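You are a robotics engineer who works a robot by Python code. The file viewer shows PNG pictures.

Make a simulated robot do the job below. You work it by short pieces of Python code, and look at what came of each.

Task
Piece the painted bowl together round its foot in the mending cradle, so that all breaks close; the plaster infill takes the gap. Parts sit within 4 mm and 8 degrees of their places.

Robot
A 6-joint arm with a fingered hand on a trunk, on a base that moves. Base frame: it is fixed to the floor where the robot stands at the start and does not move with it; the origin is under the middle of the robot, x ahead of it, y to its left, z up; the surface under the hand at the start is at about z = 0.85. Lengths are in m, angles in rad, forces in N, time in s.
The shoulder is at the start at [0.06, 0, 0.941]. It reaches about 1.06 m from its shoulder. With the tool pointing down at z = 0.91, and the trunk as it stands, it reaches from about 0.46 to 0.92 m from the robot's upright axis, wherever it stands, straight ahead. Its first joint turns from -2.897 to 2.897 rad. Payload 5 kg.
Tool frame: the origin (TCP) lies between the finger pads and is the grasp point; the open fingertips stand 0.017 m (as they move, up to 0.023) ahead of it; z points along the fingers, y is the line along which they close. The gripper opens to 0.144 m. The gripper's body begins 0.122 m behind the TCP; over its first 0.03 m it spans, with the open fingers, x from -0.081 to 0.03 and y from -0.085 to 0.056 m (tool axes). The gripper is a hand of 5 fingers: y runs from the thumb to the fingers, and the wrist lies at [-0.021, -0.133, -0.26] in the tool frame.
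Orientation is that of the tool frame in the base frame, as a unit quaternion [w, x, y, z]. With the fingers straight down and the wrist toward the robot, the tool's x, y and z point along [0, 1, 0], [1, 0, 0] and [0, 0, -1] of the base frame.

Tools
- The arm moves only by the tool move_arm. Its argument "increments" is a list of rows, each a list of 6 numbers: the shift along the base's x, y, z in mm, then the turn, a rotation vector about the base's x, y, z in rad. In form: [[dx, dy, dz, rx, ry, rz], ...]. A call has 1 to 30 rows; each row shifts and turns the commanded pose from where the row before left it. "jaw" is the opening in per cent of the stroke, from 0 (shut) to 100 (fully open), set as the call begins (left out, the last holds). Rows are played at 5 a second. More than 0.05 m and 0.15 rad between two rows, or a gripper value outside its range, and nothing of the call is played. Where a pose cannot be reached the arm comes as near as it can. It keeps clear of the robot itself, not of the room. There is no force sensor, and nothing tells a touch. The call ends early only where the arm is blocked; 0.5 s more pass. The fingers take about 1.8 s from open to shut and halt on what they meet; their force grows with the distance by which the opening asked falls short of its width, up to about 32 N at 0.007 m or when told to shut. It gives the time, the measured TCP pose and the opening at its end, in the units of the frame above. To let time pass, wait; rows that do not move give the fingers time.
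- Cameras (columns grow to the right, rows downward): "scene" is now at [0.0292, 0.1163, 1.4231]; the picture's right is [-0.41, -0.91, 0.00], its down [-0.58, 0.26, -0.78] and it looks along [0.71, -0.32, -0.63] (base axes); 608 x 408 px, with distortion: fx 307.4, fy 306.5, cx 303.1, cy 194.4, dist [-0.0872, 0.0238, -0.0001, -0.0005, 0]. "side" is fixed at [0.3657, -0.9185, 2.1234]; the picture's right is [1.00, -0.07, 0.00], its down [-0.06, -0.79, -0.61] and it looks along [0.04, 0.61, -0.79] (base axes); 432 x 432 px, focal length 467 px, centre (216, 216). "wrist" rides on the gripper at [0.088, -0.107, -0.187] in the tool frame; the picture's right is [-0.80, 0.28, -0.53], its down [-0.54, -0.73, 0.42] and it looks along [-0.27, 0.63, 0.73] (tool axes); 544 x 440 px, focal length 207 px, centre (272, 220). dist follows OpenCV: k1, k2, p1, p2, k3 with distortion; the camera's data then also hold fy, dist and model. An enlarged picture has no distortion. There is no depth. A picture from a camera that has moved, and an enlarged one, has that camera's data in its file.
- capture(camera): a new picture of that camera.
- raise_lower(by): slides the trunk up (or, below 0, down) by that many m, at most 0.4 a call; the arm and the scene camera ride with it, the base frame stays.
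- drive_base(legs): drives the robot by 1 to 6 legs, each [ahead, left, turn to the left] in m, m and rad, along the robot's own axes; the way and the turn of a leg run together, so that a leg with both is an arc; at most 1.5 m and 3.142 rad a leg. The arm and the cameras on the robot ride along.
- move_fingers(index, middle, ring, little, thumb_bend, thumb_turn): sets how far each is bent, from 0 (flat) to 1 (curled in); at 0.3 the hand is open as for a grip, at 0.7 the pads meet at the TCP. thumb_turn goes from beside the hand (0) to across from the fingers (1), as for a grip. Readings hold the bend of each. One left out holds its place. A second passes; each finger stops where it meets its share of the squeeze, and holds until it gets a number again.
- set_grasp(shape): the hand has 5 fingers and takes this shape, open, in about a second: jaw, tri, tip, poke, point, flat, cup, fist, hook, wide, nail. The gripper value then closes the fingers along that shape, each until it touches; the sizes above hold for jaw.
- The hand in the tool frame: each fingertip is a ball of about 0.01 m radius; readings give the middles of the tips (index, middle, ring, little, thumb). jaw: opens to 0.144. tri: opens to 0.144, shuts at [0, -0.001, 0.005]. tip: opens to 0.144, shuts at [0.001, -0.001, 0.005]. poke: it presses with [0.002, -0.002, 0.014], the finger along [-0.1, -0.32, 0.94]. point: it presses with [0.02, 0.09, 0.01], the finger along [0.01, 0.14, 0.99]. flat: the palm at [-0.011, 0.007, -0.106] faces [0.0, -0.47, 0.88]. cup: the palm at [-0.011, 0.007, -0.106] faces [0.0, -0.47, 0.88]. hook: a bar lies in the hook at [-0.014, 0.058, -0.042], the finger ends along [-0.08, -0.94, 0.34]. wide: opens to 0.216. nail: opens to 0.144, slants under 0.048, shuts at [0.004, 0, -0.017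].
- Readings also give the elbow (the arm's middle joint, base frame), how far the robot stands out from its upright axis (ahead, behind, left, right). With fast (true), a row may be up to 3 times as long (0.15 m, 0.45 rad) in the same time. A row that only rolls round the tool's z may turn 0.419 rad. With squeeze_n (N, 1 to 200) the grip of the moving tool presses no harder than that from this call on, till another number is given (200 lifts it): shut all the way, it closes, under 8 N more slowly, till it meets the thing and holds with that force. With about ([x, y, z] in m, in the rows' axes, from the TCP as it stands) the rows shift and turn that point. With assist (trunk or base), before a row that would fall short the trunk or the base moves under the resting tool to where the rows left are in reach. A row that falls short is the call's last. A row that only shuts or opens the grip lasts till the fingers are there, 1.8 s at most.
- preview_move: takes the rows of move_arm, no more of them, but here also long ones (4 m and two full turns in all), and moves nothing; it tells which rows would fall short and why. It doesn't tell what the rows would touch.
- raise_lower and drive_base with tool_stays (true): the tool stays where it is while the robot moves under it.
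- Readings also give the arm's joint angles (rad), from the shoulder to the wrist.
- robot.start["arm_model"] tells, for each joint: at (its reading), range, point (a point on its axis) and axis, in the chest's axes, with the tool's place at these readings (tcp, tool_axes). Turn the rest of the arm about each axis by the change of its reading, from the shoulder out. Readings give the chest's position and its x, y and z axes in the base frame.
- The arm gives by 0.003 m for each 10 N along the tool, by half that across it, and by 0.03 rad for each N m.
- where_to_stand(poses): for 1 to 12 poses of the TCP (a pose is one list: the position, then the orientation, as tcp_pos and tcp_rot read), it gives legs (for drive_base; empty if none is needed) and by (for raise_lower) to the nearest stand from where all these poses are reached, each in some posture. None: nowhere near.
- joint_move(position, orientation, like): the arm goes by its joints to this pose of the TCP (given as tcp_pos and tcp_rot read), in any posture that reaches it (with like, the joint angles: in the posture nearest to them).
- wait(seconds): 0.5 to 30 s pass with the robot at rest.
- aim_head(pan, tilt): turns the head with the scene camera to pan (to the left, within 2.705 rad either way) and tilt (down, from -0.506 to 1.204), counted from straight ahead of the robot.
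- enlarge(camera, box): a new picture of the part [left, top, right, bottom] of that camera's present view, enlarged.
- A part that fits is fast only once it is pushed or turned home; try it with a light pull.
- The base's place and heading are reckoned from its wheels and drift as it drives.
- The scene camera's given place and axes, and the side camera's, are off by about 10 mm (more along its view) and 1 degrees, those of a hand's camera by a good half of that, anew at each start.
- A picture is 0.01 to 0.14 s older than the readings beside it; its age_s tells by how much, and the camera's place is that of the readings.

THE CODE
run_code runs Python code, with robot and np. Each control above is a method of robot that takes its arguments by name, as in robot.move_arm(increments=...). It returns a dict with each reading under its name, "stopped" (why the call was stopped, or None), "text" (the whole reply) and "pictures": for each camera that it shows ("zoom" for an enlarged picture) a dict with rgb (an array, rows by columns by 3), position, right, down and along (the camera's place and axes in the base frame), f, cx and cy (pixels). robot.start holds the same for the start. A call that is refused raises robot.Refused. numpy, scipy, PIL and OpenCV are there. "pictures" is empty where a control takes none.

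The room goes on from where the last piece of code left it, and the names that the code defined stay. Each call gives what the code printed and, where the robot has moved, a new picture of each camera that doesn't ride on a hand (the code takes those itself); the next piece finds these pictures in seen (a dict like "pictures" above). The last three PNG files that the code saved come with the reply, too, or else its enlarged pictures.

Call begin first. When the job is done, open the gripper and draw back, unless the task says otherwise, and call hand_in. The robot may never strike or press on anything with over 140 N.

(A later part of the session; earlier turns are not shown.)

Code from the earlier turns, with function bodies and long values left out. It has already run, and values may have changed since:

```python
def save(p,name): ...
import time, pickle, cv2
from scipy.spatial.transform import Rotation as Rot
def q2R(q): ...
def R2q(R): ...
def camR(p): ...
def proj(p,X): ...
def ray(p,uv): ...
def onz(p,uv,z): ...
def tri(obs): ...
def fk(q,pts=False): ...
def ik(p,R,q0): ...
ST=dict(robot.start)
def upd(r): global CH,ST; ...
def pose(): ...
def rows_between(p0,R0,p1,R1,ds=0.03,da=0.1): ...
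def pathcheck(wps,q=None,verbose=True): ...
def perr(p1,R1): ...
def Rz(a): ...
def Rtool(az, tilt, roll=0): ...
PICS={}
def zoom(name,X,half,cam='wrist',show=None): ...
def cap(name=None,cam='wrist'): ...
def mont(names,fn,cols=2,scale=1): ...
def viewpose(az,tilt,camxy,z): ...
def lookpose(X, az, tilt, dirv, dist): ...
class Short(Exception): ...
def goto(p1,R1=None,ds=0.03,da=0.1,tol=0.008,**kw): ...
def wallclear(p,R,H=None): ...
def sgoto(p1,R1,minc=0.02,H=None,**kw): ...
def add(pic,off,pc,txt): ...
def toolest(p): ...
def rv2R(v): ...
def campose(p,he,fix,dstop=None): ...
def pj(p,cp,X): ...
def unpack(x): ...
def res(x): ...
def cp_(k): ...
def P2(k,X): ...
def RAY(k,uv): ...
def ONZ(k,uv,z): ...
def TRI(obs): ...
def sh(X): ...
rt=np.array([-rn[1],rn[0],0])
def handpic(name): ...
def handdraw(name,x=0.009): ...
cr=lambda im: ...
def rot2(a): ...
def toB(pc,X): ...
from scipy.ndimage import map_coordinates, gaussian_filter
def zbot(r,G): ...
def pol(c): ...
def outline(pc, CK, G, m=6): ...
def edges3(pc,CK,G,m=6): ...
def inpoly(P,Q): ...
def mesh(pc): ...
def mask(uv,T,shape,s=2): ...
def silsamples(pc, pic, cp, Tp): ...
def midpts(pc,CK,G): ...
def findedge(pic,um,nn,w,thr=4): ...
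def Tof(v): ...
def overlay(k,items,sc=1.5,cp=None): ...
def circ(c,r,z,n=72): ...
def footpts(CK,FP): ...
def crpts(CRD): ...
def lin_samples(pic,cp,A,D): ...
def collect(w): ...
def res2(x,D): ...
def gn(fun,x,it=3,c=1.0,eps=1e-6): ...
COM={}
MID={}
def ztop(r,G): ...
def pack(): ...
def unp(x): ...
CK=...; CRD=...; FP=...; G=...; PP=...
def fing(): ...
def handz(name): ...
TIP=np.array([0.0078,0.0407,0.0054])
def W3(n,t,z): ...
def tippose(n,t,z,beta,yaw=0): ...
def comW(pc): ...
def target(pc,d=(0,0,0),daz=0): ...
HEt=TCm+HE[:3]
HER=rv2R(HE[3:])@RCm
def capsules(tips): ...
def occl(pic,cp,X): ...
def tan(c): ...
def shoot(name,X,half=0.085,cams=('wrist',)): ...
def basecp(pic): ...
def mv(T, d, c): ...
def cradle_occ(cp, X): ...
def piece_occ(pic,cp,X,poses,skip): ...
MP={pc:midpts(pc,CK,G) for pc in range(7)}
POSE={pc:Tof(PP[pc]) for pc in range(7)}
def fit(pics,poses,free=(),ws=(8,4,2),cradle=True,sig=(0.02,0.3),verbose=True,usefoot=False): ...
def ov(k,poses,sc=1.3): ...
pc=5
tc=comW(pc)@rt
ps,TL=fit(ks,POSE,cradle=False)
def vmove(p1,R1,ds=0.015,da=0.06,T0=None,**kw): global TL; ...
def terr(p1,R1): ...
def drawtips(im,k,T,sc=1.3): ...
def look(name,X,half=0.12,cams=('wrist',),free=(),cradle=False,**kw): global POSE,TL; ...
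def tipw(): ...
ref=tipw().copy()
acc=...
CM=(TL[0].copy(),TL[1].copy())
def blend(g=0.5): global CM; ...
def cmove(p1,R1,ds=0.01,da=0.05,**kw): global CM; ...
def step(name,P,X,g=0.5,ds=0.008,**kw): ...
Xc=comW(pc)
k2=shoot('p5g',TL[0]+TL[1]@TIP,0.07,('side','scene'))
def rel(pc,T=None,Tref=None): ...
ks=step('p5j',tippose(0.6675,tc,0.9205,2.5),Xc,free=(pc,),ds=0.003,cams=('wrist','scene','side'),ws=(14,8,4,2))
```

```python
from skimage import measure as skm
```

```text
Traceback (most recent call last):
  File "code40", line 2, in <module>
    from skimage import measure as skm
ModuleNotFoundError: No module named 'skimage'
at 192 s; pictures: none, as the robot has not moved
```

```python
def onsurf(pic,cp,T,uv):
    d=np.c_[(uv[:,0]-pic['cx'])/pic['f'],(uv[:,1]-pic['cy'])/pic.get('fy',pic['f']),np.ones(len(uv))]@cp[1].T@T[1]; c=T[1].T@(cp[0]-T[0]); d/=np.linalg.norm(d,axis=1)[:,None]
    lo=(0.075-c[2])/d[:,2]; hi=(0.0-c[2])/d[:,2]
    for _ in range(30):
        m=(lo+hi)/2; Q=c+d*m[:,None]; ab=Q[:,2]>ztop(np.linalg.norm(Q[:,:2],axis=1),G); lo=np.where(ab,m,lo); hi=np.where(ab,hi,m)
    return Q
PAINT={}
for pc_ in (0,1,2,4,5,6):
    k=f'C{pc_}_{pc_}'; pic=PICS[k]; cp=cp_(k); T=Tof(PP[pc_]); g=gaussian_filter(pic['rgb'].astype(float),(0.7,0.7,0))
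    M=((g[...,1]<85)&(g[...,0]-g[...,1]>18)&(g[...,1]-g[...,2]<22)).astype(np.uint8)
    Pl=outline(pc_,CK,G); A_=[];N_=[]
    for c in cv2.findContours(M,cv2.RETR_EXTERNAL,cv2.CHAIN_APPROX_NONE)[0]:
        c=c[:,0].astype(float)
        if len(c)<150: continue
        c=gaussian_filter(c,(3,0),mode='wrap'); d=np.roll(c,-2,0)-np.roll(c,2,0); d/=np.linalg.norm(d,axis=1)[:,None]; nn=np.c_[d[:,1],-d[:,0]]
        c,nn=c[::9],nn[::9]; e,ok,ci,co=findedge(pic,c,nn,2); nn=nn*np.sign(co[:,1]-ci[:,1])[:,None]   # normal points out of the paint
        Q=onsurf(pic,cp,T,e); Q2=onsurf(pic,cp,T,e+np.c_[-nn[:,1],nn[:,0]]); ok&=inpoly(Pl,Q[:,:2])>3.5
        A_.append(Q[ok]); t_=(Q2-Q)[ok]; N_.append(t_/np.linalg.norm(t_,axis=1)[:,None])
    PAINT[pc_]=(np.vstack(A_),np.vstack(N_)); print(pc_,len(PAINT[pc_][0]),end='; ')
def paint_samples(pc,pic,cp,T):
    A_,Dd=PAINT[pc]; X=A_@T[1].T+T[0]; um,nn=lin_samples(pic,cp,X,Dd@T[1].T)
    rr=A_[:,:2]/np.linalg.norm(A_[:,:2],axis=1)[:,None]; nrm=np.c_[-0.7965*rr,np.full(len(rr),0.605)]@T[1].T; v=cp[0]-X; v/=np.linalg.norm(v,axis=1)[:,None]
    return X,um,nn,(nrm*v).sum(1)>0.25
def findpaint(pic,um,nn,w):
    if 'g' not in pic: pic['g']=gaussian_filter(pic['rgb'].astype(np.float32),(0.7,0.7,0))
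    g=pic['g']; s_=np.arange(-w-2,w+2.01,0.5); U=um[:,None]+nn[:,None]*s_[None,:,None]
    prof=np.stack([map_coordinates(g[...,c],[U[...,1],U[...,0]],order=1,mode='nearest') for c in range(3)],-1)
    d=prof[:,2:,1]-prof[:,:-2,1]; s2=s_[1:-1]; ci=prof[:,:-8]; co=prof[:,8:]
    good=np.zeros(d.shape,bool); good[:,3:-3]=(ci[...,0]>1.2*ci[...,1])&(ci[...,1]-ci[...,2]<0.6*(ci[...,0]-ci[...,1])+4)&((co[...,0]-co[...,2])/(co.sum(-1)+1)>0.09)&(co[...,1]>1.5*ci[...,1])
    sc=d*good*np.exp(-0.5*(s2/(w*1.2))**2); k=np.clip(sc.argmax(1),1,len(s2)-2); i=np.arange(len(k)); a,b,c=d[i,k-1],d[i,k],d[i,k+1]
    ok=(sc[i,k]>5)&(b>=a)&(b>=c); H_,W_=g.shape[:2]; ok&=(um[:,0]>w)&(um[:,0]<W_-w)&(um[:,1]>w)&(um[:,1]<H_-w)
    return um+nn*(s2[k]+0.5*np.clip(0.5*(a-c)/np.minimum(a-2*b+c,-1e-6),-1,1))[:,None],ok
def fit(pics,poses,free=(),ws=(8,4,2),cradle=True,sig=(0.004,0.1),verbose=True,usefoot=False):
    poses=dict(poses); keys=sorted({(PICS[k]['cam'],PICS[k]['stop']) for k in pics}); base={}
    for k in pics: base.setdefault((PICS[k]['cam'],PICS[k]['stop']),basecp(PICS[k]))
    cen={pc:poses[pc][1]@COM[pc]+poses[pc][0] for pc in free}; P0=dict(poses)
    piv={ky:(base[ky][0]+base[ky][1][:,2]*(0.23 if ky[0]=='wrist' else 0)) for ky in keys}
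    def un(x):
        cps={ky:mv(base[ky],x[6*i:6*i+6],piv[ky]) for i,ky in enumerate(keys)}; ps=dict(P0)
        for i,pc in enumerate(free): ps[pc]=mv(P0[pc],x[6*(len(keys)+i):][:6],cen[pc])
        return cps,ps
    sg=np.concatenate([[0.0008]*3+[0.0015]*3 if ky[0]=='wrist' else [0.0004]*3+[0.0005]*3 for ky in keys]+[[sig[0]]*3+[sig[1]]*3 for _ in free])
    x=np.zeros(len(sg))
    for w in ws:
        cps,ps=un(x); D=[]
        for k in pics:
            pic=PICS[k]; ky=(pic['cam'],pic['stop']); cp=cps[ky]; H_,W_=pic['rgb'].shape[:2]
            for pc in ps:
                c=ps[pc][1]@COM[pc]+ps[pc][0]; u=pj(pic,cp,c)[0]
                if (c-cp[0])@cp[1][:,2]<0.1 or not(-150<u[0]<W_+150 and -150<u[1]<H_+150): continue
                wl=w if pc in free else min(w,8)
                idx,um,nn=silsamples(pc,pic,cp,ps[pc])
                if len(idx)<3: continue
                X=MP[pc][idx]@ps[pc][1].T+ps[pc][0]
                e,ok,ci,co=findedge(pic,um,nn,wl)
                ok&=~occl(pic,cp,X)&~cradle_occ(cp,X)&~piece_occ(pic,cp,X,ps,pc)
                ok&=(tan(ci)>0.09) if pc!=3 else (ci.sum(1)>200)
                if pc!=3: ok&=~((tan(co)>0.09)&(tan(co)<0.23)&(np.abs(ci-co).sum(1)<60))
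                if ok.sum(): D.append((k,ky,pc,MP[pc][idx[ok]],e[ok],nn[ok]))
                if pc in PAINT:
                    X,um,nn,ok=paint_samples(pc,pic,cp,ps[pc]); e,ok2=findpaint(pic,um,nn,wl)
                    ok&=ok2&~occl(pic,cp,X)&~cradle_occ(cp,X)&~piece_occ(pic,cp,X,ps,pc)
                    if ok.sum(): D.append((k+'P',ky,pc,PAINT[pc][0][ok],e[ok],nn[ok]))
            if cradle:
                for nm,(A_,Dd) in (('cr',crpts(CRD)),('foot',footpts(CK,FP))):
                    if (nm=='foot' and not usefoot) or ((A_-cp[0])@cp[1][:,2]).min()<0.1: continue
                    um,nn=lin_samples(pic,cp,A_,Dd); e,ok,ci,co=findedge(pic,um,nn,min(w,5),thr=2.5)
                    ok&=~occl(pic,cp,A_)&~cradle_occ(cp,A_)&~piece_occ(pic,cp,A_,ps,None)
                    if nm=='cr': ok&=(tan(ci)<0.04)&(tan(co)<0.04)
                    else: ok&=(tan(ci)>0.09)^(tan(co)>0.09)
                    if ok.sum(): D.append((k,ky,nm,A_[ok],e[ok],nn[ok]))
        def f(x):
            cps,ps=un(x); r=[np.zeros(0)]
            for k,ky,pc,Xl,e,nn in D:
                X=Xl if isinstance(pc,str) else Xl@ps[pc][1].T+ps[pc][0]
                r.append(((pj(PICS[k.rstrip('P')],cps[ky],X)-e)*nn).sum(1)/1.0)
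            return np.concatenate(r),x/sg
        x,A=gn(f,x,it=2,c=max(0.7,w/3))
    cps,ps=un(x); r=f(x)[0]; sd=np.sqrt(np.diag(np.linalg.inv(A)))
    if verbose:
        i=0;o=[]
        for k,ky,pc,Xl,e,nn in D:
            if pc in free or isinstance(pc,str) or verbose==2: o.append(f'{k}/{pc}:{len(e)}:{np.median(np.abs(r[i:i+len(e)])):.2f}')
            i+=len(e)
        print(' '.join(o))
        for i,ky in enumerate(keys):
            if ky[0]=='wrist' or verbose==2: print(' cam corr',ky[0],(x[6*i:6*i+3]*1000).round(1),np.degrees(x[6*i+3:6*i+6]).round(2),'sd',(sd[6*i:6*i+3]*1000).round(2))
        for i,pc in enumerate(free): j=6*(len(keys)+i); print(' piece',pc,'sd',(sd[j:j+3]*1000).round(2),np.degrees(sd[j+3:j+6]).round(2))
    tool=None
    for k in pics:
        pic=PICS[k]; pic['cp']=cps[(pic['cam'],pic['stop'])]
        if pic['cam']=='wrist': R=pic['cp'][1]@HER.T; tool=(pic['cp'][0]-R@HEt,R)
    return ps,tool
def ov(k,poses,sc=1.3):
    pic=PICS[k]; cp=pic.get('cp') or basecp(pic)
    it=[(pc,T) for pc,T in poses.items() if (T[1]@COM[pc]+T[0]-cp[0])@cp[1][:,2]>0.12]
    im=overlay(k,it,sc,cp); cv2.putText(im,k,(4,14),0,0.5,(0,255,0),1)
    for pc,T in it:
        if pc in PAINT:
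            for u in (pj(pic,cp,PAINT[pc][0]@T[1].T+T[0])+0.5)*sc-0.5:
                if abs(u).max()<3000: cv2.circle(im,tuple(np.round(u*16).astype(int)),14,(255,255,0),-1,cv2.LINE_AA,4)
    return im
def tipped(pc,deg): return mv(Tof(PP[pc]),np.r_[0,0,0,-rt*np.radians(deg)],W3(0.603,comW(pc)@rt,0.858))
POSE[pc]=tipped(pc,6)
POSE,TL=fit(ks,POSE,free=(pc,),ws=(14,8,4,2),cradle=False,verbose=2); print(rel(pc),sh(tipw()))
mont([drawtips(ov(k,POSE),k,TL) for k in ks],'a.png')
```

```text
code41:16: RuntimeWarning: invalid value encountered in divide
  c=gaussian_filter(c,(3,0),mode='wrap'); d=np.roll(c,-2,0)-np.roll(c,2,0); d/=np.linalg.norm(d,axis=1)[:,None]; nn=np.c_[d[:,1],-d[:,0]]
0 101; 1 74; 2 85; 4 80; 5 66; 6 90; p5jwrz/4:10:0.50 p5jwrzP/4:34:0.10 p5jwrz/5:31:0.29 p5jwrzP/5:53:0.10 p5jwrz/6:9:0.06 p5jscz/4:56:0.39 p5jsczP/4:79:0.15 p5jscz/5:56:0.23 p5jsczP/5:56:0.25 p5jscz/6:6:0.42 p5jsczP/6:5:0.46 p5jsiz/4:15:0.32 p5jsizP/4:47:0.08 p5jsiz/5:2:1.89 p5jsiz/6:26:0.19 p5jsizP/6:35:0.17
 cam corr scene [0.2 0.3 0.1] [ 0.01 -0.01  0.02] sd [0.33 0.31 0.32]
 cam corr side [ 0. -0. -0.] [-0.01 -0.    0.01] sd [0.34 0.35 0.38]
 cam corr wrist [ 0.2 -0.7 -0.3] [-0.   -0.01 -0.  ] sd [0.2  0.14 0.25]
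 piece 5 sd [0.27 0.23 0.3 ] [0.38 0.33 0.41]
com shift(n,t,z) [-8.8 -0.6  2.2] rot(n,t,z) [-1.5 -4.6 -1.2] [ 0.6674 -0.3231  0.9222]
at 192 s; pictures: a.png
```

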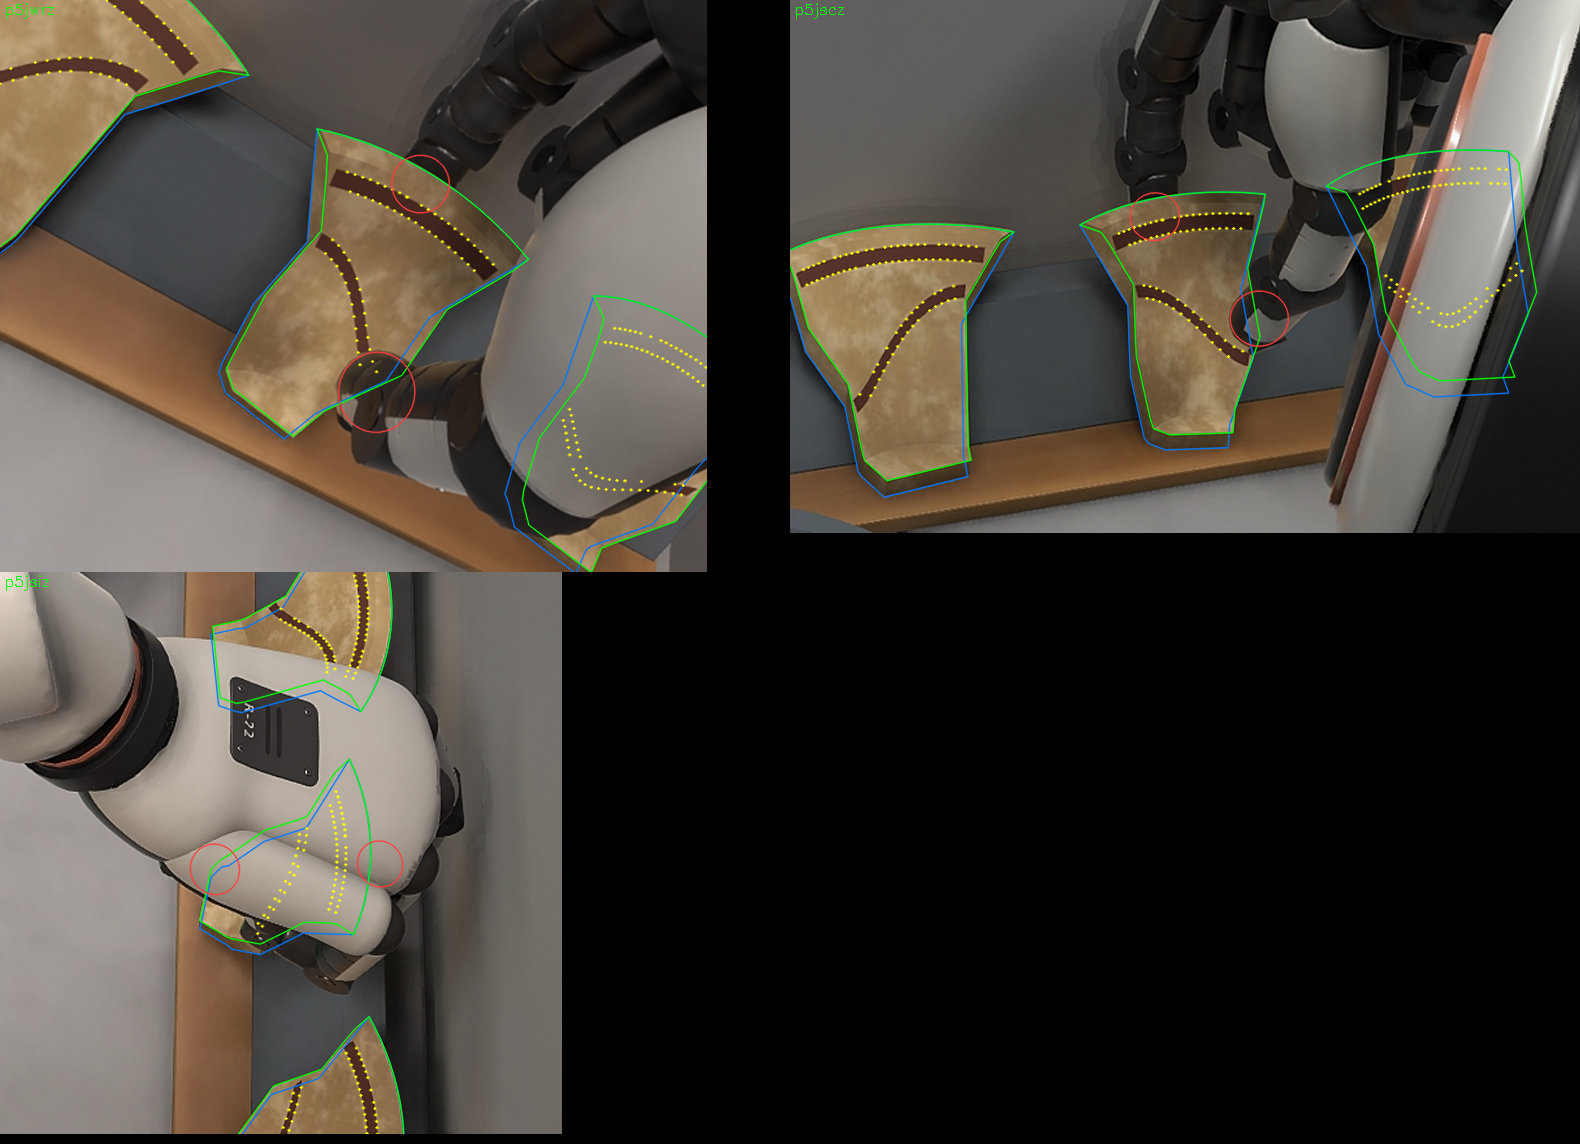

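```python
def inpiece(pc):
    o=[]; k=np.hypot(G['H'],G['r1']-G['r0']); sn,cs_=G['H']/k,(G['r1']-G['r0'])/k
    for nm,tp in (('index',ST['fingertips'][0]),('thumb',ST['fingertips'][4])):
        q=POSE[pc][1].T@(TL[0]+TL[1]@np.array(tp)-POSE[pc][0]); r=np.hypot(q[0],q[1]); dr,dz=r-G['r1'],q[2]-G['H']
        o.append(f"{nm}: below rim {-(dr*cs_+dz*sn)*1000:.1f} out {(dr*sn-dz*cs_)*1000:.1f} daz {(np.degrees(np.arctan2(q[1],q[0]))-MID[pc]+180)%360-180:.1f}")
    return ' | '.join(o)
print(inpiece(pc))
upd(robot.move_fingers(thumb_bend=0.75)); upd(robot.wait(seconds=0.5)); fing()
upd(robot.move_fingers(thumb_bend=0.82)); upd(robot.wait(seconds=1.5)); fing()
ks=look('p5k',Xc,cams=('wrist','scene'),free=(pc,),ws=(10,5,2)); print(rel(pc),inpiece(pc))
upd(robot.move_fingers(index=0.68)); upd(robot.wait(seconds=1.5)); fing()
ks2=look('p5l',Xc,cams=('wrist','scene'),free=(pc,),ws=(10,5,2)); print(rel(pc),inpiece(pc)); print(ST['text'])
mont([drawtips(ov(k,POSE),k,TL) for k in ks2],'a.png')
```

```text
index: below rim 8.4 out 12.0 daz 0.1 | thumb: below rim 45.5 out -45.3 daz -13.2
193.5 [0.53, 1.0, 1.0, 1.0, 0.75, 1.0] 0.0247 I [0.0075, 0.0396, 0.0064] T [0.0032, 0.0019, -0.0006] M [-0.0135, -0.0103, -0.0805]
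196.2 [0.53, 1.0, 1.0, 1.0, 0.8, 1.0] 0.0121 I [0.0066, 0.0398, 0.0059] T [0.0044, 0.0167, -0.0072] M [-0.0139, -0.0098, -0.0808]
p5kwrz/5:41:0.11 p5kwrzP/5:32:0.11 p5kscz/5:50:0.24 p5ksczP/5:35:0.20
 cam corr wrist [ 0.2 -0.6 -0.4] [ 0.    0.01 -0.01] sd [0.18 0.14 0.22]
 piece 5 sd [0.22 0.2  0.28] [0.36 0.32 0.37]
com shift(n,t,z) [-11.2  -1.5   1.2] rot(n,t,z) [ 0.2 -1.9  1.1] index: below rim 5.8 out 10.3 daz -0.5 | thumb: below rim 9.4 out -16.0 daz -1.6
198.5 [0.52, 1.0, 1.0, 1.0, 0.83, 1.0] 0.0115 I [0.0085, 0.0398, 0.0068] T [0.0071, 0.0199, -0.0105] M [-0.0136, -0.0101, -0.0834]
p5lwrz/5:38:0.11 p5lwrzP/5:35:0.15 p5lscz/5:55:0.34 p5lsczP/5:36:0.12
 cam corr wrist [ 0.2 -0.6 -0.4] [-0.    0.01 -0.  ] sd [0.18 0.14 0.23]
 piece 5 sd [0.22 0.21 0.28] [0.33 0.31 0.33]
com shift(n,t,z) [-12.3  -1.4   0.6] rot(n,t,z) [1.6 0.2 4.6] index: below rim 5.0 out 10.0 daz -0.4 | thumb: below rim 4.3 out -16.4 daz 0.1
time: 198.5
tcp_pos: [0.5661, -0.425, 0.9257]
tcp_rot: [0.015, 0.761, 0.648, 0.014]
gripper_width: 0.0115
shape: fingers
bend: [0.52, 1.0, 1.0, 1.0, 0.83, 1.0]
fingertips: [[0.0085, 0.0398, 0.0068], [-0.0136, -0.0101, -0.0834], [-0.0352, -0.0141, -0.0891], [-0.0515, -0.0143, -0.0946], [0.0071, 0.0199, -0.0105]]
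joint angles: [0.866, 0.326, 0.0, 1.541, 0.356, 0.946, -1.278]
elbow: [0.1569, -0.1137, 1.2616]
trunk travel left (down, up): [-0.35, 0.24]
robot x, y, heading: [-0.0046, -0.0008, -0.001]
stands out: [0.637, 0.319, 0.319, 0.517]
chest position: [0.0006, 0.0003, 0.9416]
chest axes: [[1.0, 0.0, -0.0007], [0.0, 1.0, 0.0008], [0.0007, -0.0008, 1.0]]
head pan, tilt: [-0.421, 0.684]
at 199 s; pictures: scene, side, a.png
```

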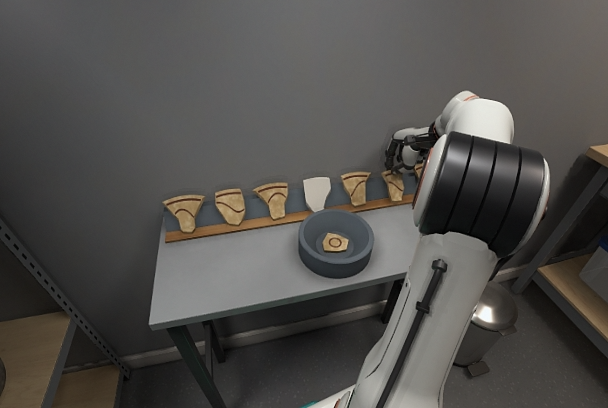

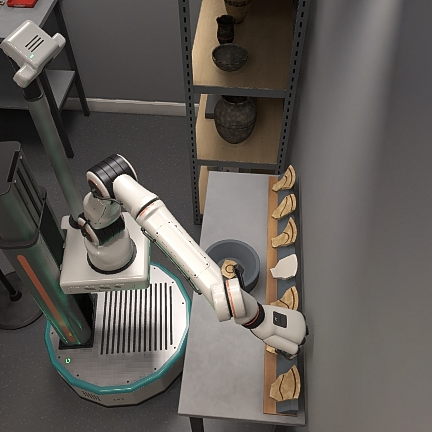

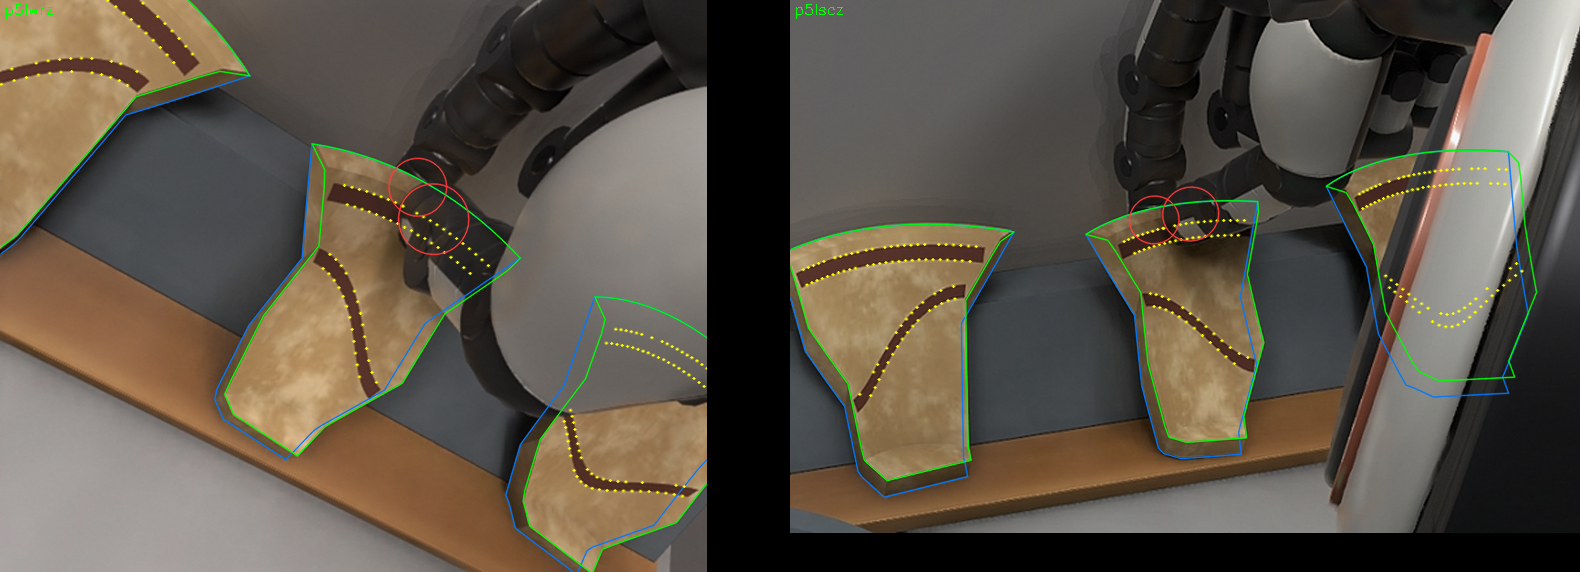

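```python
upd(robot.move_fingers(thumb_bend=0.74,index=0.53)); upd(robot.wait(seconds=1)); fing()
ks=look('p5m',Xc,cams=('wrist','scene'),free=(pc,),ws=(10,5,2),verbose=False); print(rel(pc),inpiece(pc),sh(tipw())); blend()
ks=step('p5n',tippose(0.6635,tc-0.0005,0.9130,2.5),Xc,free=(pc,),ds=0.003,cams=('wrist','scene'),ws=(14,8,4,2)); print(rel(pc),inpiece(pc)); fing()
mont([drawtips(ov(k,POSE),k,TL) for k in ks],'a.png')
```

```text
200.6 [0.53, 1.0, 1.0, 1.0, 0.74, 1.0] 0.0271 I [0.0074, 0.0406, 0.0059] T [0.0018, 0.0004, -0.0001] M [-0.0144, -0.0101, -0.0813]
com shift(n,t,z) [-12.9  -0.9   0.2] rot(n,t,z) [-0.7 -0.8  2.7] index: below rim 3.2 out 11.0 daz -1.2 | thumb: below rim 23.7 out -24.2 daz -4.7 [ 0.6673 -0.3231  0.9217]
p5n tip [ 0.6634 -0.3236  0.913 ] err mm [-0.1 -0.1  0. ] deg [ 0.09  0.04 -0.08]
com shift(n,t,z) [-12.8  -1.   -0. ] rot(n,t,z) [-0.9 -0.7  2.5] index: below rim 12.4 out 12.8 daz -1.2 | thumb: below rim 32.9 out -22.3 daz -5.1
201.7 [0.53, 1.0, 1.0, 1.0, 0.74, 1.0] 0.027 I [0.0074, 0.0406, 0.0059] T [0.0018, 0.0004, -0.0001] M [-0.0144, -0.0101, -0.0813]
at 202 s; pictures: scene, side, a.png
```

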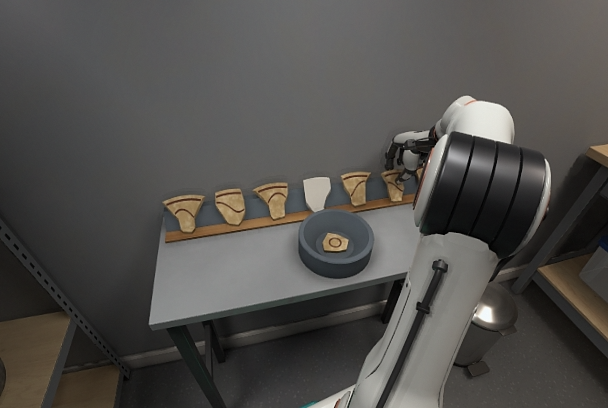

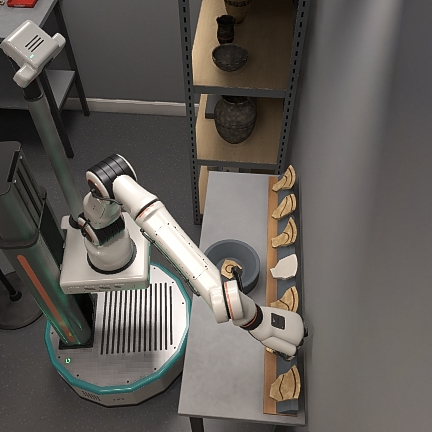

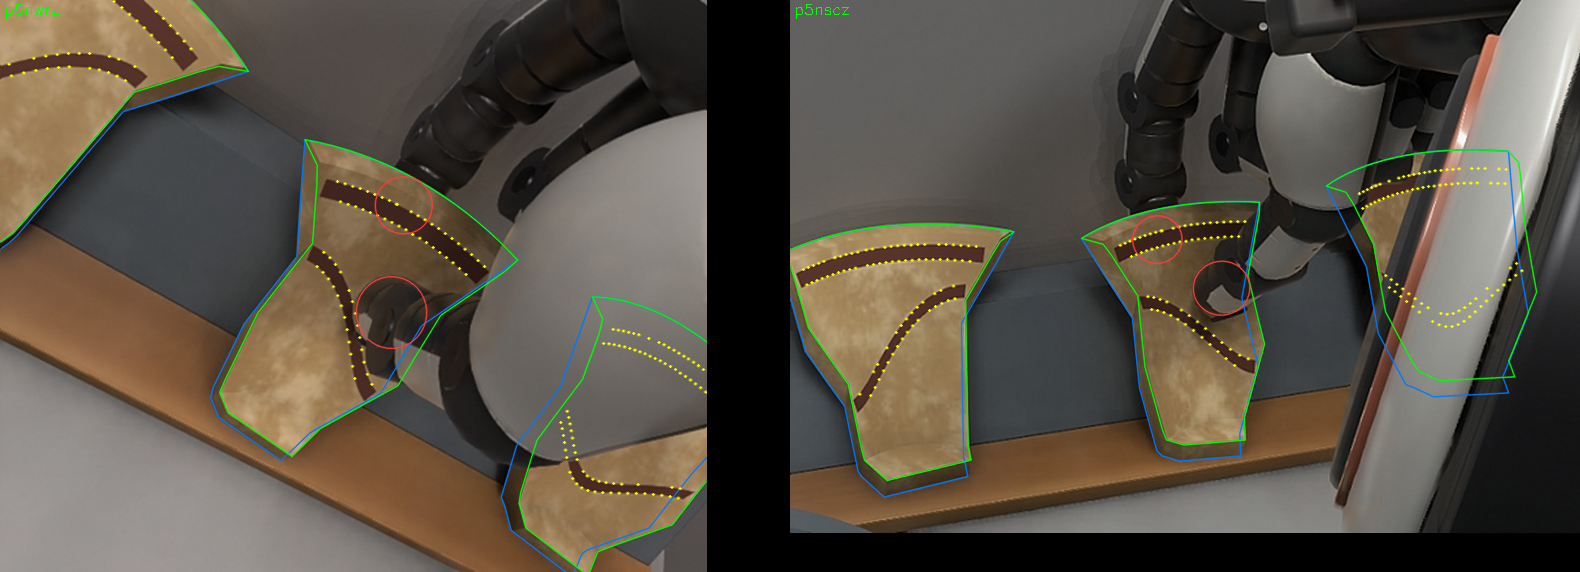

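```python
ks=step('p5o',tippose(0.6617,tc-0.0005,0.9135,-4),Xc,free=(pc,),ds=0.003,cams=('wrist','scene'),ws=(10,5,2)); print(rel(pc),inpiece(pc)); fing()
upd(robot.move_fingers(thumb_bend=0.82)); upd(robot.wait(seconds=1.5)); fing()
ks=look('p5p',Xc,cams=('wrist','scene'),free=(pc,),ws=(10,5,2),verbose=False); print(rel(pc),inpiece(pc))
upd(robot.move_fingers(index=0.68)); upd(robot.wait(seconds=1.5)); fing()
ks=look('p5q',Xc,cams=('wrist','scene'),free=(pc,),ws=(10,5,2),verbose=False); print(rel(pc),inpiece(pc),sh(tipw()))
mont([drawtips(ov(k,POSE),k,TL) for k in ks],'a.png')
```

```text
p5o tip [ 0.6618 -0.3228  0.9137] err mm [0.1 0.7 0.2] deg [-0.21  0.05  0.03]
com shift(n,t,z) [-12.9  -0.7  -0.1] rot(n,t,z) [-1.1 -1.1  3.3] index: below rim 12.9 out 11.3 daz -1.3 | thumb: below rim 29.0 out -26.0 daz -4.9
202.8 [0.53, 1.0, 1.0, 1.0, 0.74, 1.0] 0.027 I [0.0074, 0.0406, 0.0059] T [0.0018, 0.0004, -0.0001] M [-0.0144, -0.0101, -0.0813]
205.6 [0.53, 1.0, 1.0, 1.0, 0.8, 1.0] 0.0113 I [0.009, 0.0412, 0.0069] T [0.0055, 0.019, -0.0078] M [-0.0137, -0.0093, -0.081]
com shift(n,t,z) [-13.   -0.7  -0.3] rot(n,t,z) [0.1 0.4 5.2] index: below rim 12.5 out 11.4 daz -0.8 | thumb: below rim 12.5 out -15.4 daz -2.0
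208.3 [0.53, 1.0, 1.0, 1.0, 0.8, 1.0] 0.0118 I [0.0105, 0.0394, 0.0074] T [0.006, 0.0178, -0.008] M [-0.0137, -0.0093, -0.081]
com shift(n,t,z) [-15.   -1.2  -0.5] rot(n,t,z) [0.3 1.2 7.4] index: below rim 11.8 out 11.0 daz -0.5 | thumb: below rim 11.4 out -15.9 daz -1.7 [ 0.6619 -0.3231  0.9144]
at 208 s; pictures: scene, side, a.png
```

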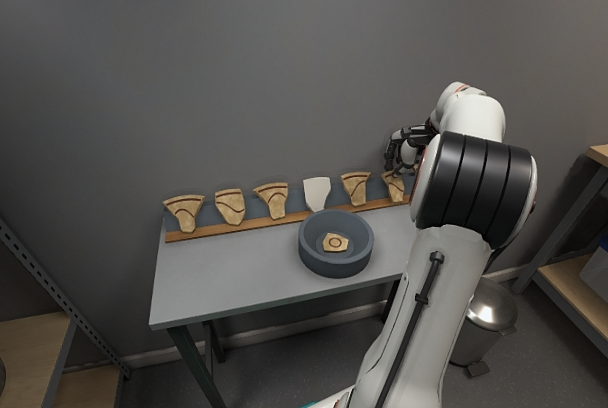

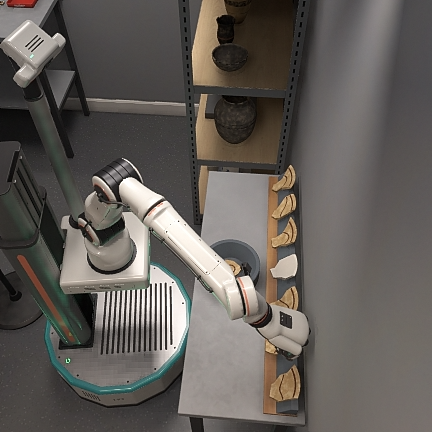

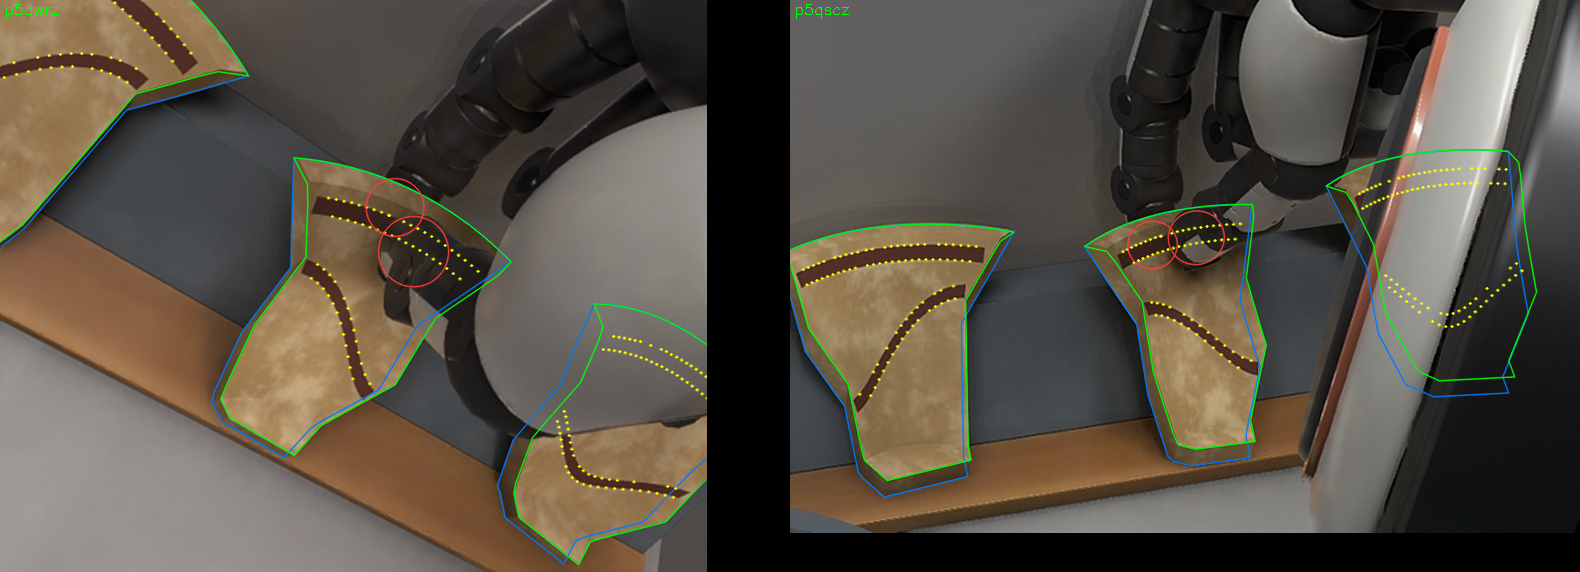

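```python
def inv(T): return -T[1].T@T[0],T[1].T
def mul(A,B): return A[0]+A[1]@B[0],A[1]@B[1]
HELD=None; GR=None
def setgrip(pc):
    global HELD,GR
    HELD=pc; GR=mul(inv(TL),POSE[pc])
def gripchg(pc):
    g=mul(inv(TL),POSE[pc]); d=(g[1]@COM[pc]+g[0])-(GR[1]@COM[pc]+GR[0])
    return f'in-hand change com {(d*1000).round(1)} rot {np.degrees(Rot.from_matrix(g[1]@GR[1].T).as_rotvec()).round(1)}'
def lookheld(name,cams=('wrist','scene'),half=0.11,X=None,cradle=False,verbose=False,ws=(12,6,3,2),extra=(),**kw):
    global TL,POSE,GR
    pc=HELD; T=mul(pose(),GR); X=T[1]@COM[pc]+T[0] if X is None else X
    ks=shoot(name,X,half,cams); POSE[pc]=mul(toolest(PICS[ks[0]]),GR)
    POSE,TL=fit(ks,POSE,free=(pc,)+tuple(extra),cradle=cradle,verbose=verbose,ws=ws,**kw)
    print(name,gripchg(pc),'|',inpiece(pc)); GR=mul(inv(TL),POSE[pc]); return ks
setgrip(pc); blend()
cmove(CM[0]+W3(-0.002,0,0.006),CM[1],ds=0.002)
ks=lookheld('p5r'); print(rel(pc)); fing()
for i in range(2):
    upd(robot.wait(seconds=4)); ks=lookheld(f'p5s{i}'); print(rel(pc)); fing()
mont([drawtips(ov(k,POSE),k,TL) for k in ks],'a.png')
```

```text
p5r in-hand change com [-0.1  1.   2.2] rot [ 1.6  2.8 -5.2] | index: below rim 10.3 out 7.3 daz -0.6 | thumb: below rim 9.2 out -20.4 daz -0.4
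com shift(n,t,z) [-16.6  -1.5   2.1] rot(n,t,z) [ 3.4  2.7 12.4]
209.5 [0.53, 1.0, 1.0, 1.0, 0.79, 1.0] 0.0119 I [0.0117, 0.0385, 0.007] T [0.0063, 0.0171, -0.0099] M [-0.0139, -0.0098, -0.0818]
p5s0 in-hand change com [0.4 0.7 0.1] rot [-6.2 -1.7  4.2] | index: below rim 13.1 out 10.5 daz -0.4 | thumb: below rim 8.0 out -16.0 daz -1.4
com shift(n,t,z) [-15.6  -1.2   2. ] rot(n,t,z) [ 0.9 -3.4  8.4]
213.5 [0.53, 1.0, 1.0, 1.0, 0.8, 1.0] 0.0117 I [0.0111, 0.0381, 0.0079] T [0.0065, 0.018, -0.0095] M [-0.0139, -0.0098, -0.0818]
p5s1 in-hand change com [-0.  -0.1 -0.1] rot [-0. -0.  0.] | index: below rim 13.1 out 10.6 daz -0.4 | thumb: below rim 8.0 out -15.8 daz -1.5
com shift(n,t,z) [-15.8  -1.    2.2] rot(n,t,z) [ 0.8 -3.4  8.4]
217.5 [0.53, 1.0, 1.0, 1.0, 0.8, 1.0] 0.0117 I [0.0111, 0.0381, 0.0079] T [0.0065, 0.018, -0.0095] M [-0.0139, -0.0098, -0.0818]
at 217 s; pictures: scene, side, a.png
```

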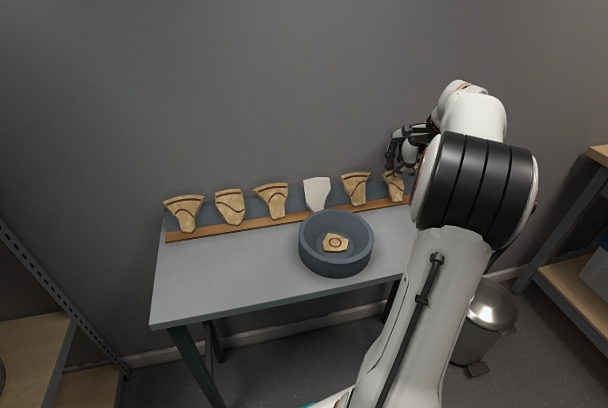

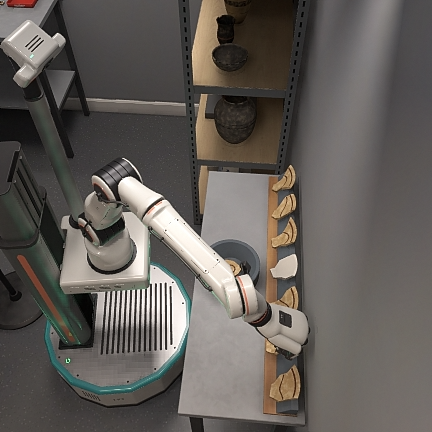

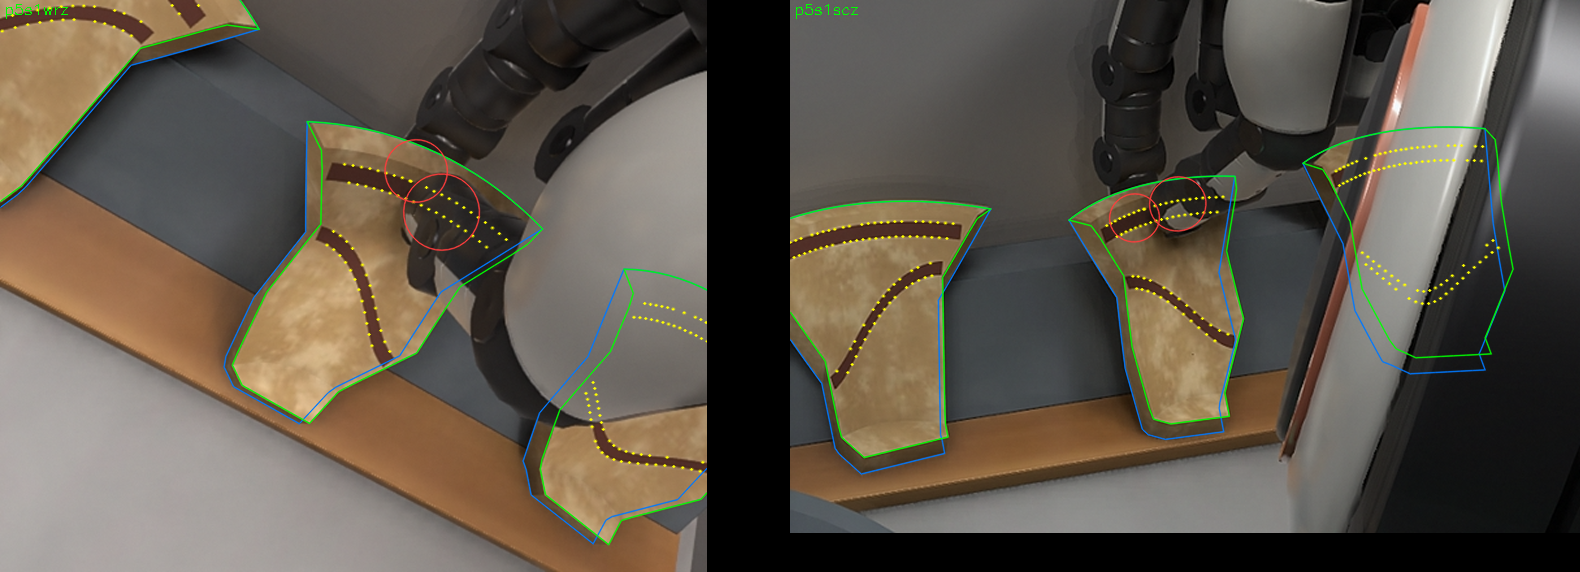

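```python
cmove(CM[0]+W3(0.0,0,-0.004),CM[1],ds=0.002)
ks=lookheld('p5t',verbose=True); print(rel(pc)); fing()
upd(robot.move_arm(increments=[[0]*6],squeeze_n=25)); upd(robot.wait(seconds=1.5)); fing()
upd(robot.move_fingers(index=0.68)); upd(robot.wait(seconds=1.5)); fing()
ks=lookheld('p5u',verbose=True); print(rel(pc))
mont([drawtips(ov(k,POSE),k,TL) for k in ks],'a.png')
```

```text
p5twrz/5:46:0.09 p5twrzP/5:36:0.09 p5tscz/5:48:0.17 p5tsczP/5:36:0.18
 cam corr wrist [ 0.5 -1.1  0. ] [-0.04  0.    0.01] sd [0.23 0.2  0.26]
 piece 5 sd [0.27 0.25 0.31] [0.27 0.26 0.28]
p5t in-hand change com [-0.9 -1.8 -1.6] rot [ 3.2 -1.4 -0.3] | index: below rim 12.6 out 11.0 daz -0.4 | thumb: below rim 9.1 out -15.7 daz -1.5
com shift(n,t,z) [-17.   -1.6   0. ] rot(n,t,z) [-0.2 -0.1  8.8]
218.5 [0.53, 1.0, 1.0, 1.0, 0.8, 1.0] 0.0118 I [0.0111, 0.0381, 0.0079] T [0.0065, 0.018, -0.0095] M [-0.0139, -0.0098, -0.0818]
220.7 [0.53, 1.0, 1.0, 1.0, 0.81, 1.0] 0.0122 I [0.0109, 0.0377, 0.0083] T [0.0045, 0.0171, -0.0078] M [-0.0142, -0.0102, -0.0818]
223.1 [0.52, 1.0, 1.0, 1.0, 0.77, 1.0] 0.0107 I [0.0111, 0.0389, 0.0096] T [0.0072, 0.0195, -0.0067] M [-0.0134, -0.0094, -0.0813]
p5uwrz/5:47:0.11 p5uwrzP/5:35:0.12 p5uscz/5:52:0.21 p5usczP/5:35:0.15
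 cam corr wrist [ 0.6 -1.2 -0.1] [-0.06  0.01  0.03] sd [0.24 0.21 0.26]
 piece 5 sd [0.28 0.27 0.32] [0.26 0.26 0.28]
p5u in-hand change com [ 0.3 -0.6  1.1] rot [ 1.7 -0.2  0.5] | index: below rim 11.8 out 11.4 daz -0.4 | thumb: below rim 9.6 out -14.1 daz -1.3
com shift(n,t,z) [-17.7  -1.5  -0.8] rot(n,t,z) [-0.4  1.5  8.3]
at 223 s; pictures: scene, side, a.png
```

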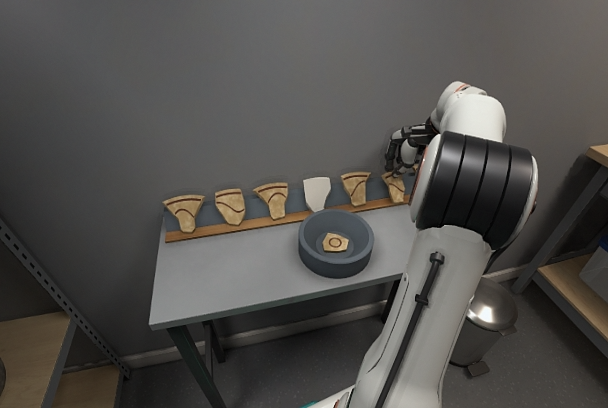

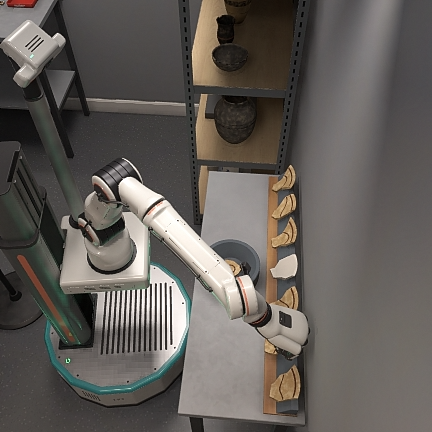

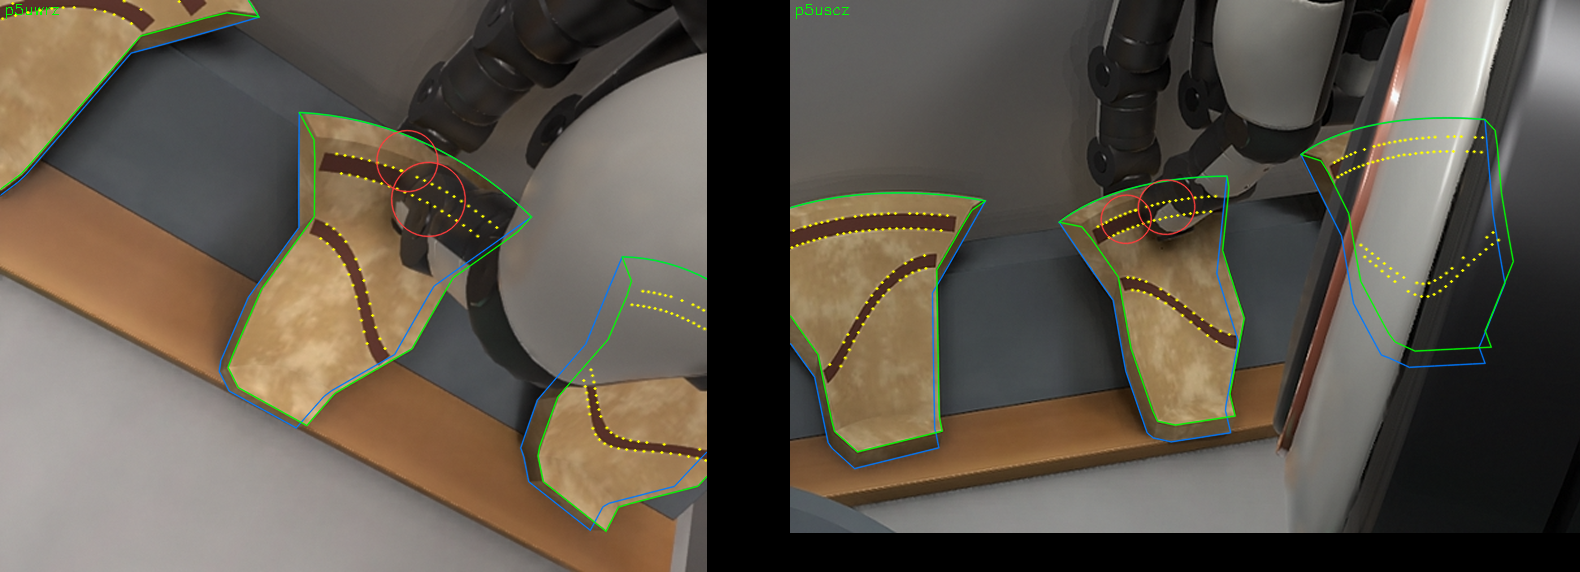

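```python
blend()
for i in range(3):
    cmove(CM[0]+W3(0.0,0,0.005),CM[1],ds=0.002); upd(robot.wait(seconds=1))
    ks=lookheld(f'p5v{i}',verbose=False,ws=(16,10,6,3,2)); print(rel(pc)); fing()
upd(robot.wait(seconds=5)); ks=lookheld('p5w',verbose=True); print(rel(pc))
mont([drawtips(ov(k,POSE),k,TL) for k in ks],'a.png')
```

```text
p5v0 in-hand change com [0.2 1.7 1.9] rot [-3.4  1.  -0.6] | index: below rim 12.2 out 11.2 daz -0.5 | thumb: below rim 10.1 out -15.3 daz -1.8
com shift(n,t,z) [-16.9  -1.6   1. ] rot(n,t,z) [ 0.4 -1.8  8.8]
225.0 [0.52, 1.0, 1.0, 1.0, 0.76, 1.0] 0.0105 I [0.0111, 0.0389, 0.0096] T [0.006, 0.0177, -0.0058] M [-0.0134, -0.0094, -0.0813]
p5v1 in-hand change com [0.3 3.5 2.3] rot [-6.   0.9 -0.7] | index: below rim 13.1 out 9.6 daz -1.3 | thumb: below rim 8.6 out -15.4 daz -1.6
com shift(n,t,z) [-14.   -1.    4.7] rot(n,t,z) [ 0.9 -8.   9.5]
227.1 [0.53, 1.0, 1.0, 1.0, 0.76, 1.0] 0.0103 I [0.0096, 0.0382, 0.0088] T [0.006, 0.0177, -0.0058] M [-0.0134, -0.0094, -0.0813]
p5v2 in-hand change com [0.4 2.9 1.7] rot [-4.9  1.  -0.8] | index: below rim 14.0 out 9.3 daz -1.5 | thumb: below rim 7.3 out -15.3 daz -1.6
com shift(n,t,z) [-9.9 -0.7  7.5] rot(n,t,z) [  1.6 -12.9  10.2]
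228.9 [0.53, 1.0, 1.0, 1.0, 0.76, 1.0] 0.01 I [0.0096, 0.0382, 0.0088] T [0.006, 0.0177, -0.0058] M [-0.0134, -0.0094, -0.0813]
p5wwrz/5:52:0.19 p5wwrzP/5:37:0.09 p5wscz/5:50:0.15 p5wsczP/5:35:0.12
 cam corr wrist [ 0.3 -0.6  0.7] [-0.04  0.02  0.02] sd [0.18 0.13 0.26]
 piece 5 sd [0.17 0.17 0.26] [0.2  0.19 0.25]
p5w in-hand change com [ 0. -0. -0.] rot [ 0.   0.1 -0. ] | index: below rim 14.0 out 9.3 daz -1.5 | thumb: below rim 7.3 out -15.3 daz -1.5
com shift(n,t,z) [-10.1  -0.7   7.6] rot(n,t,z) [  1.7 -12.9  10.2]
at 234 s; pictures: scene, side, a.png
```

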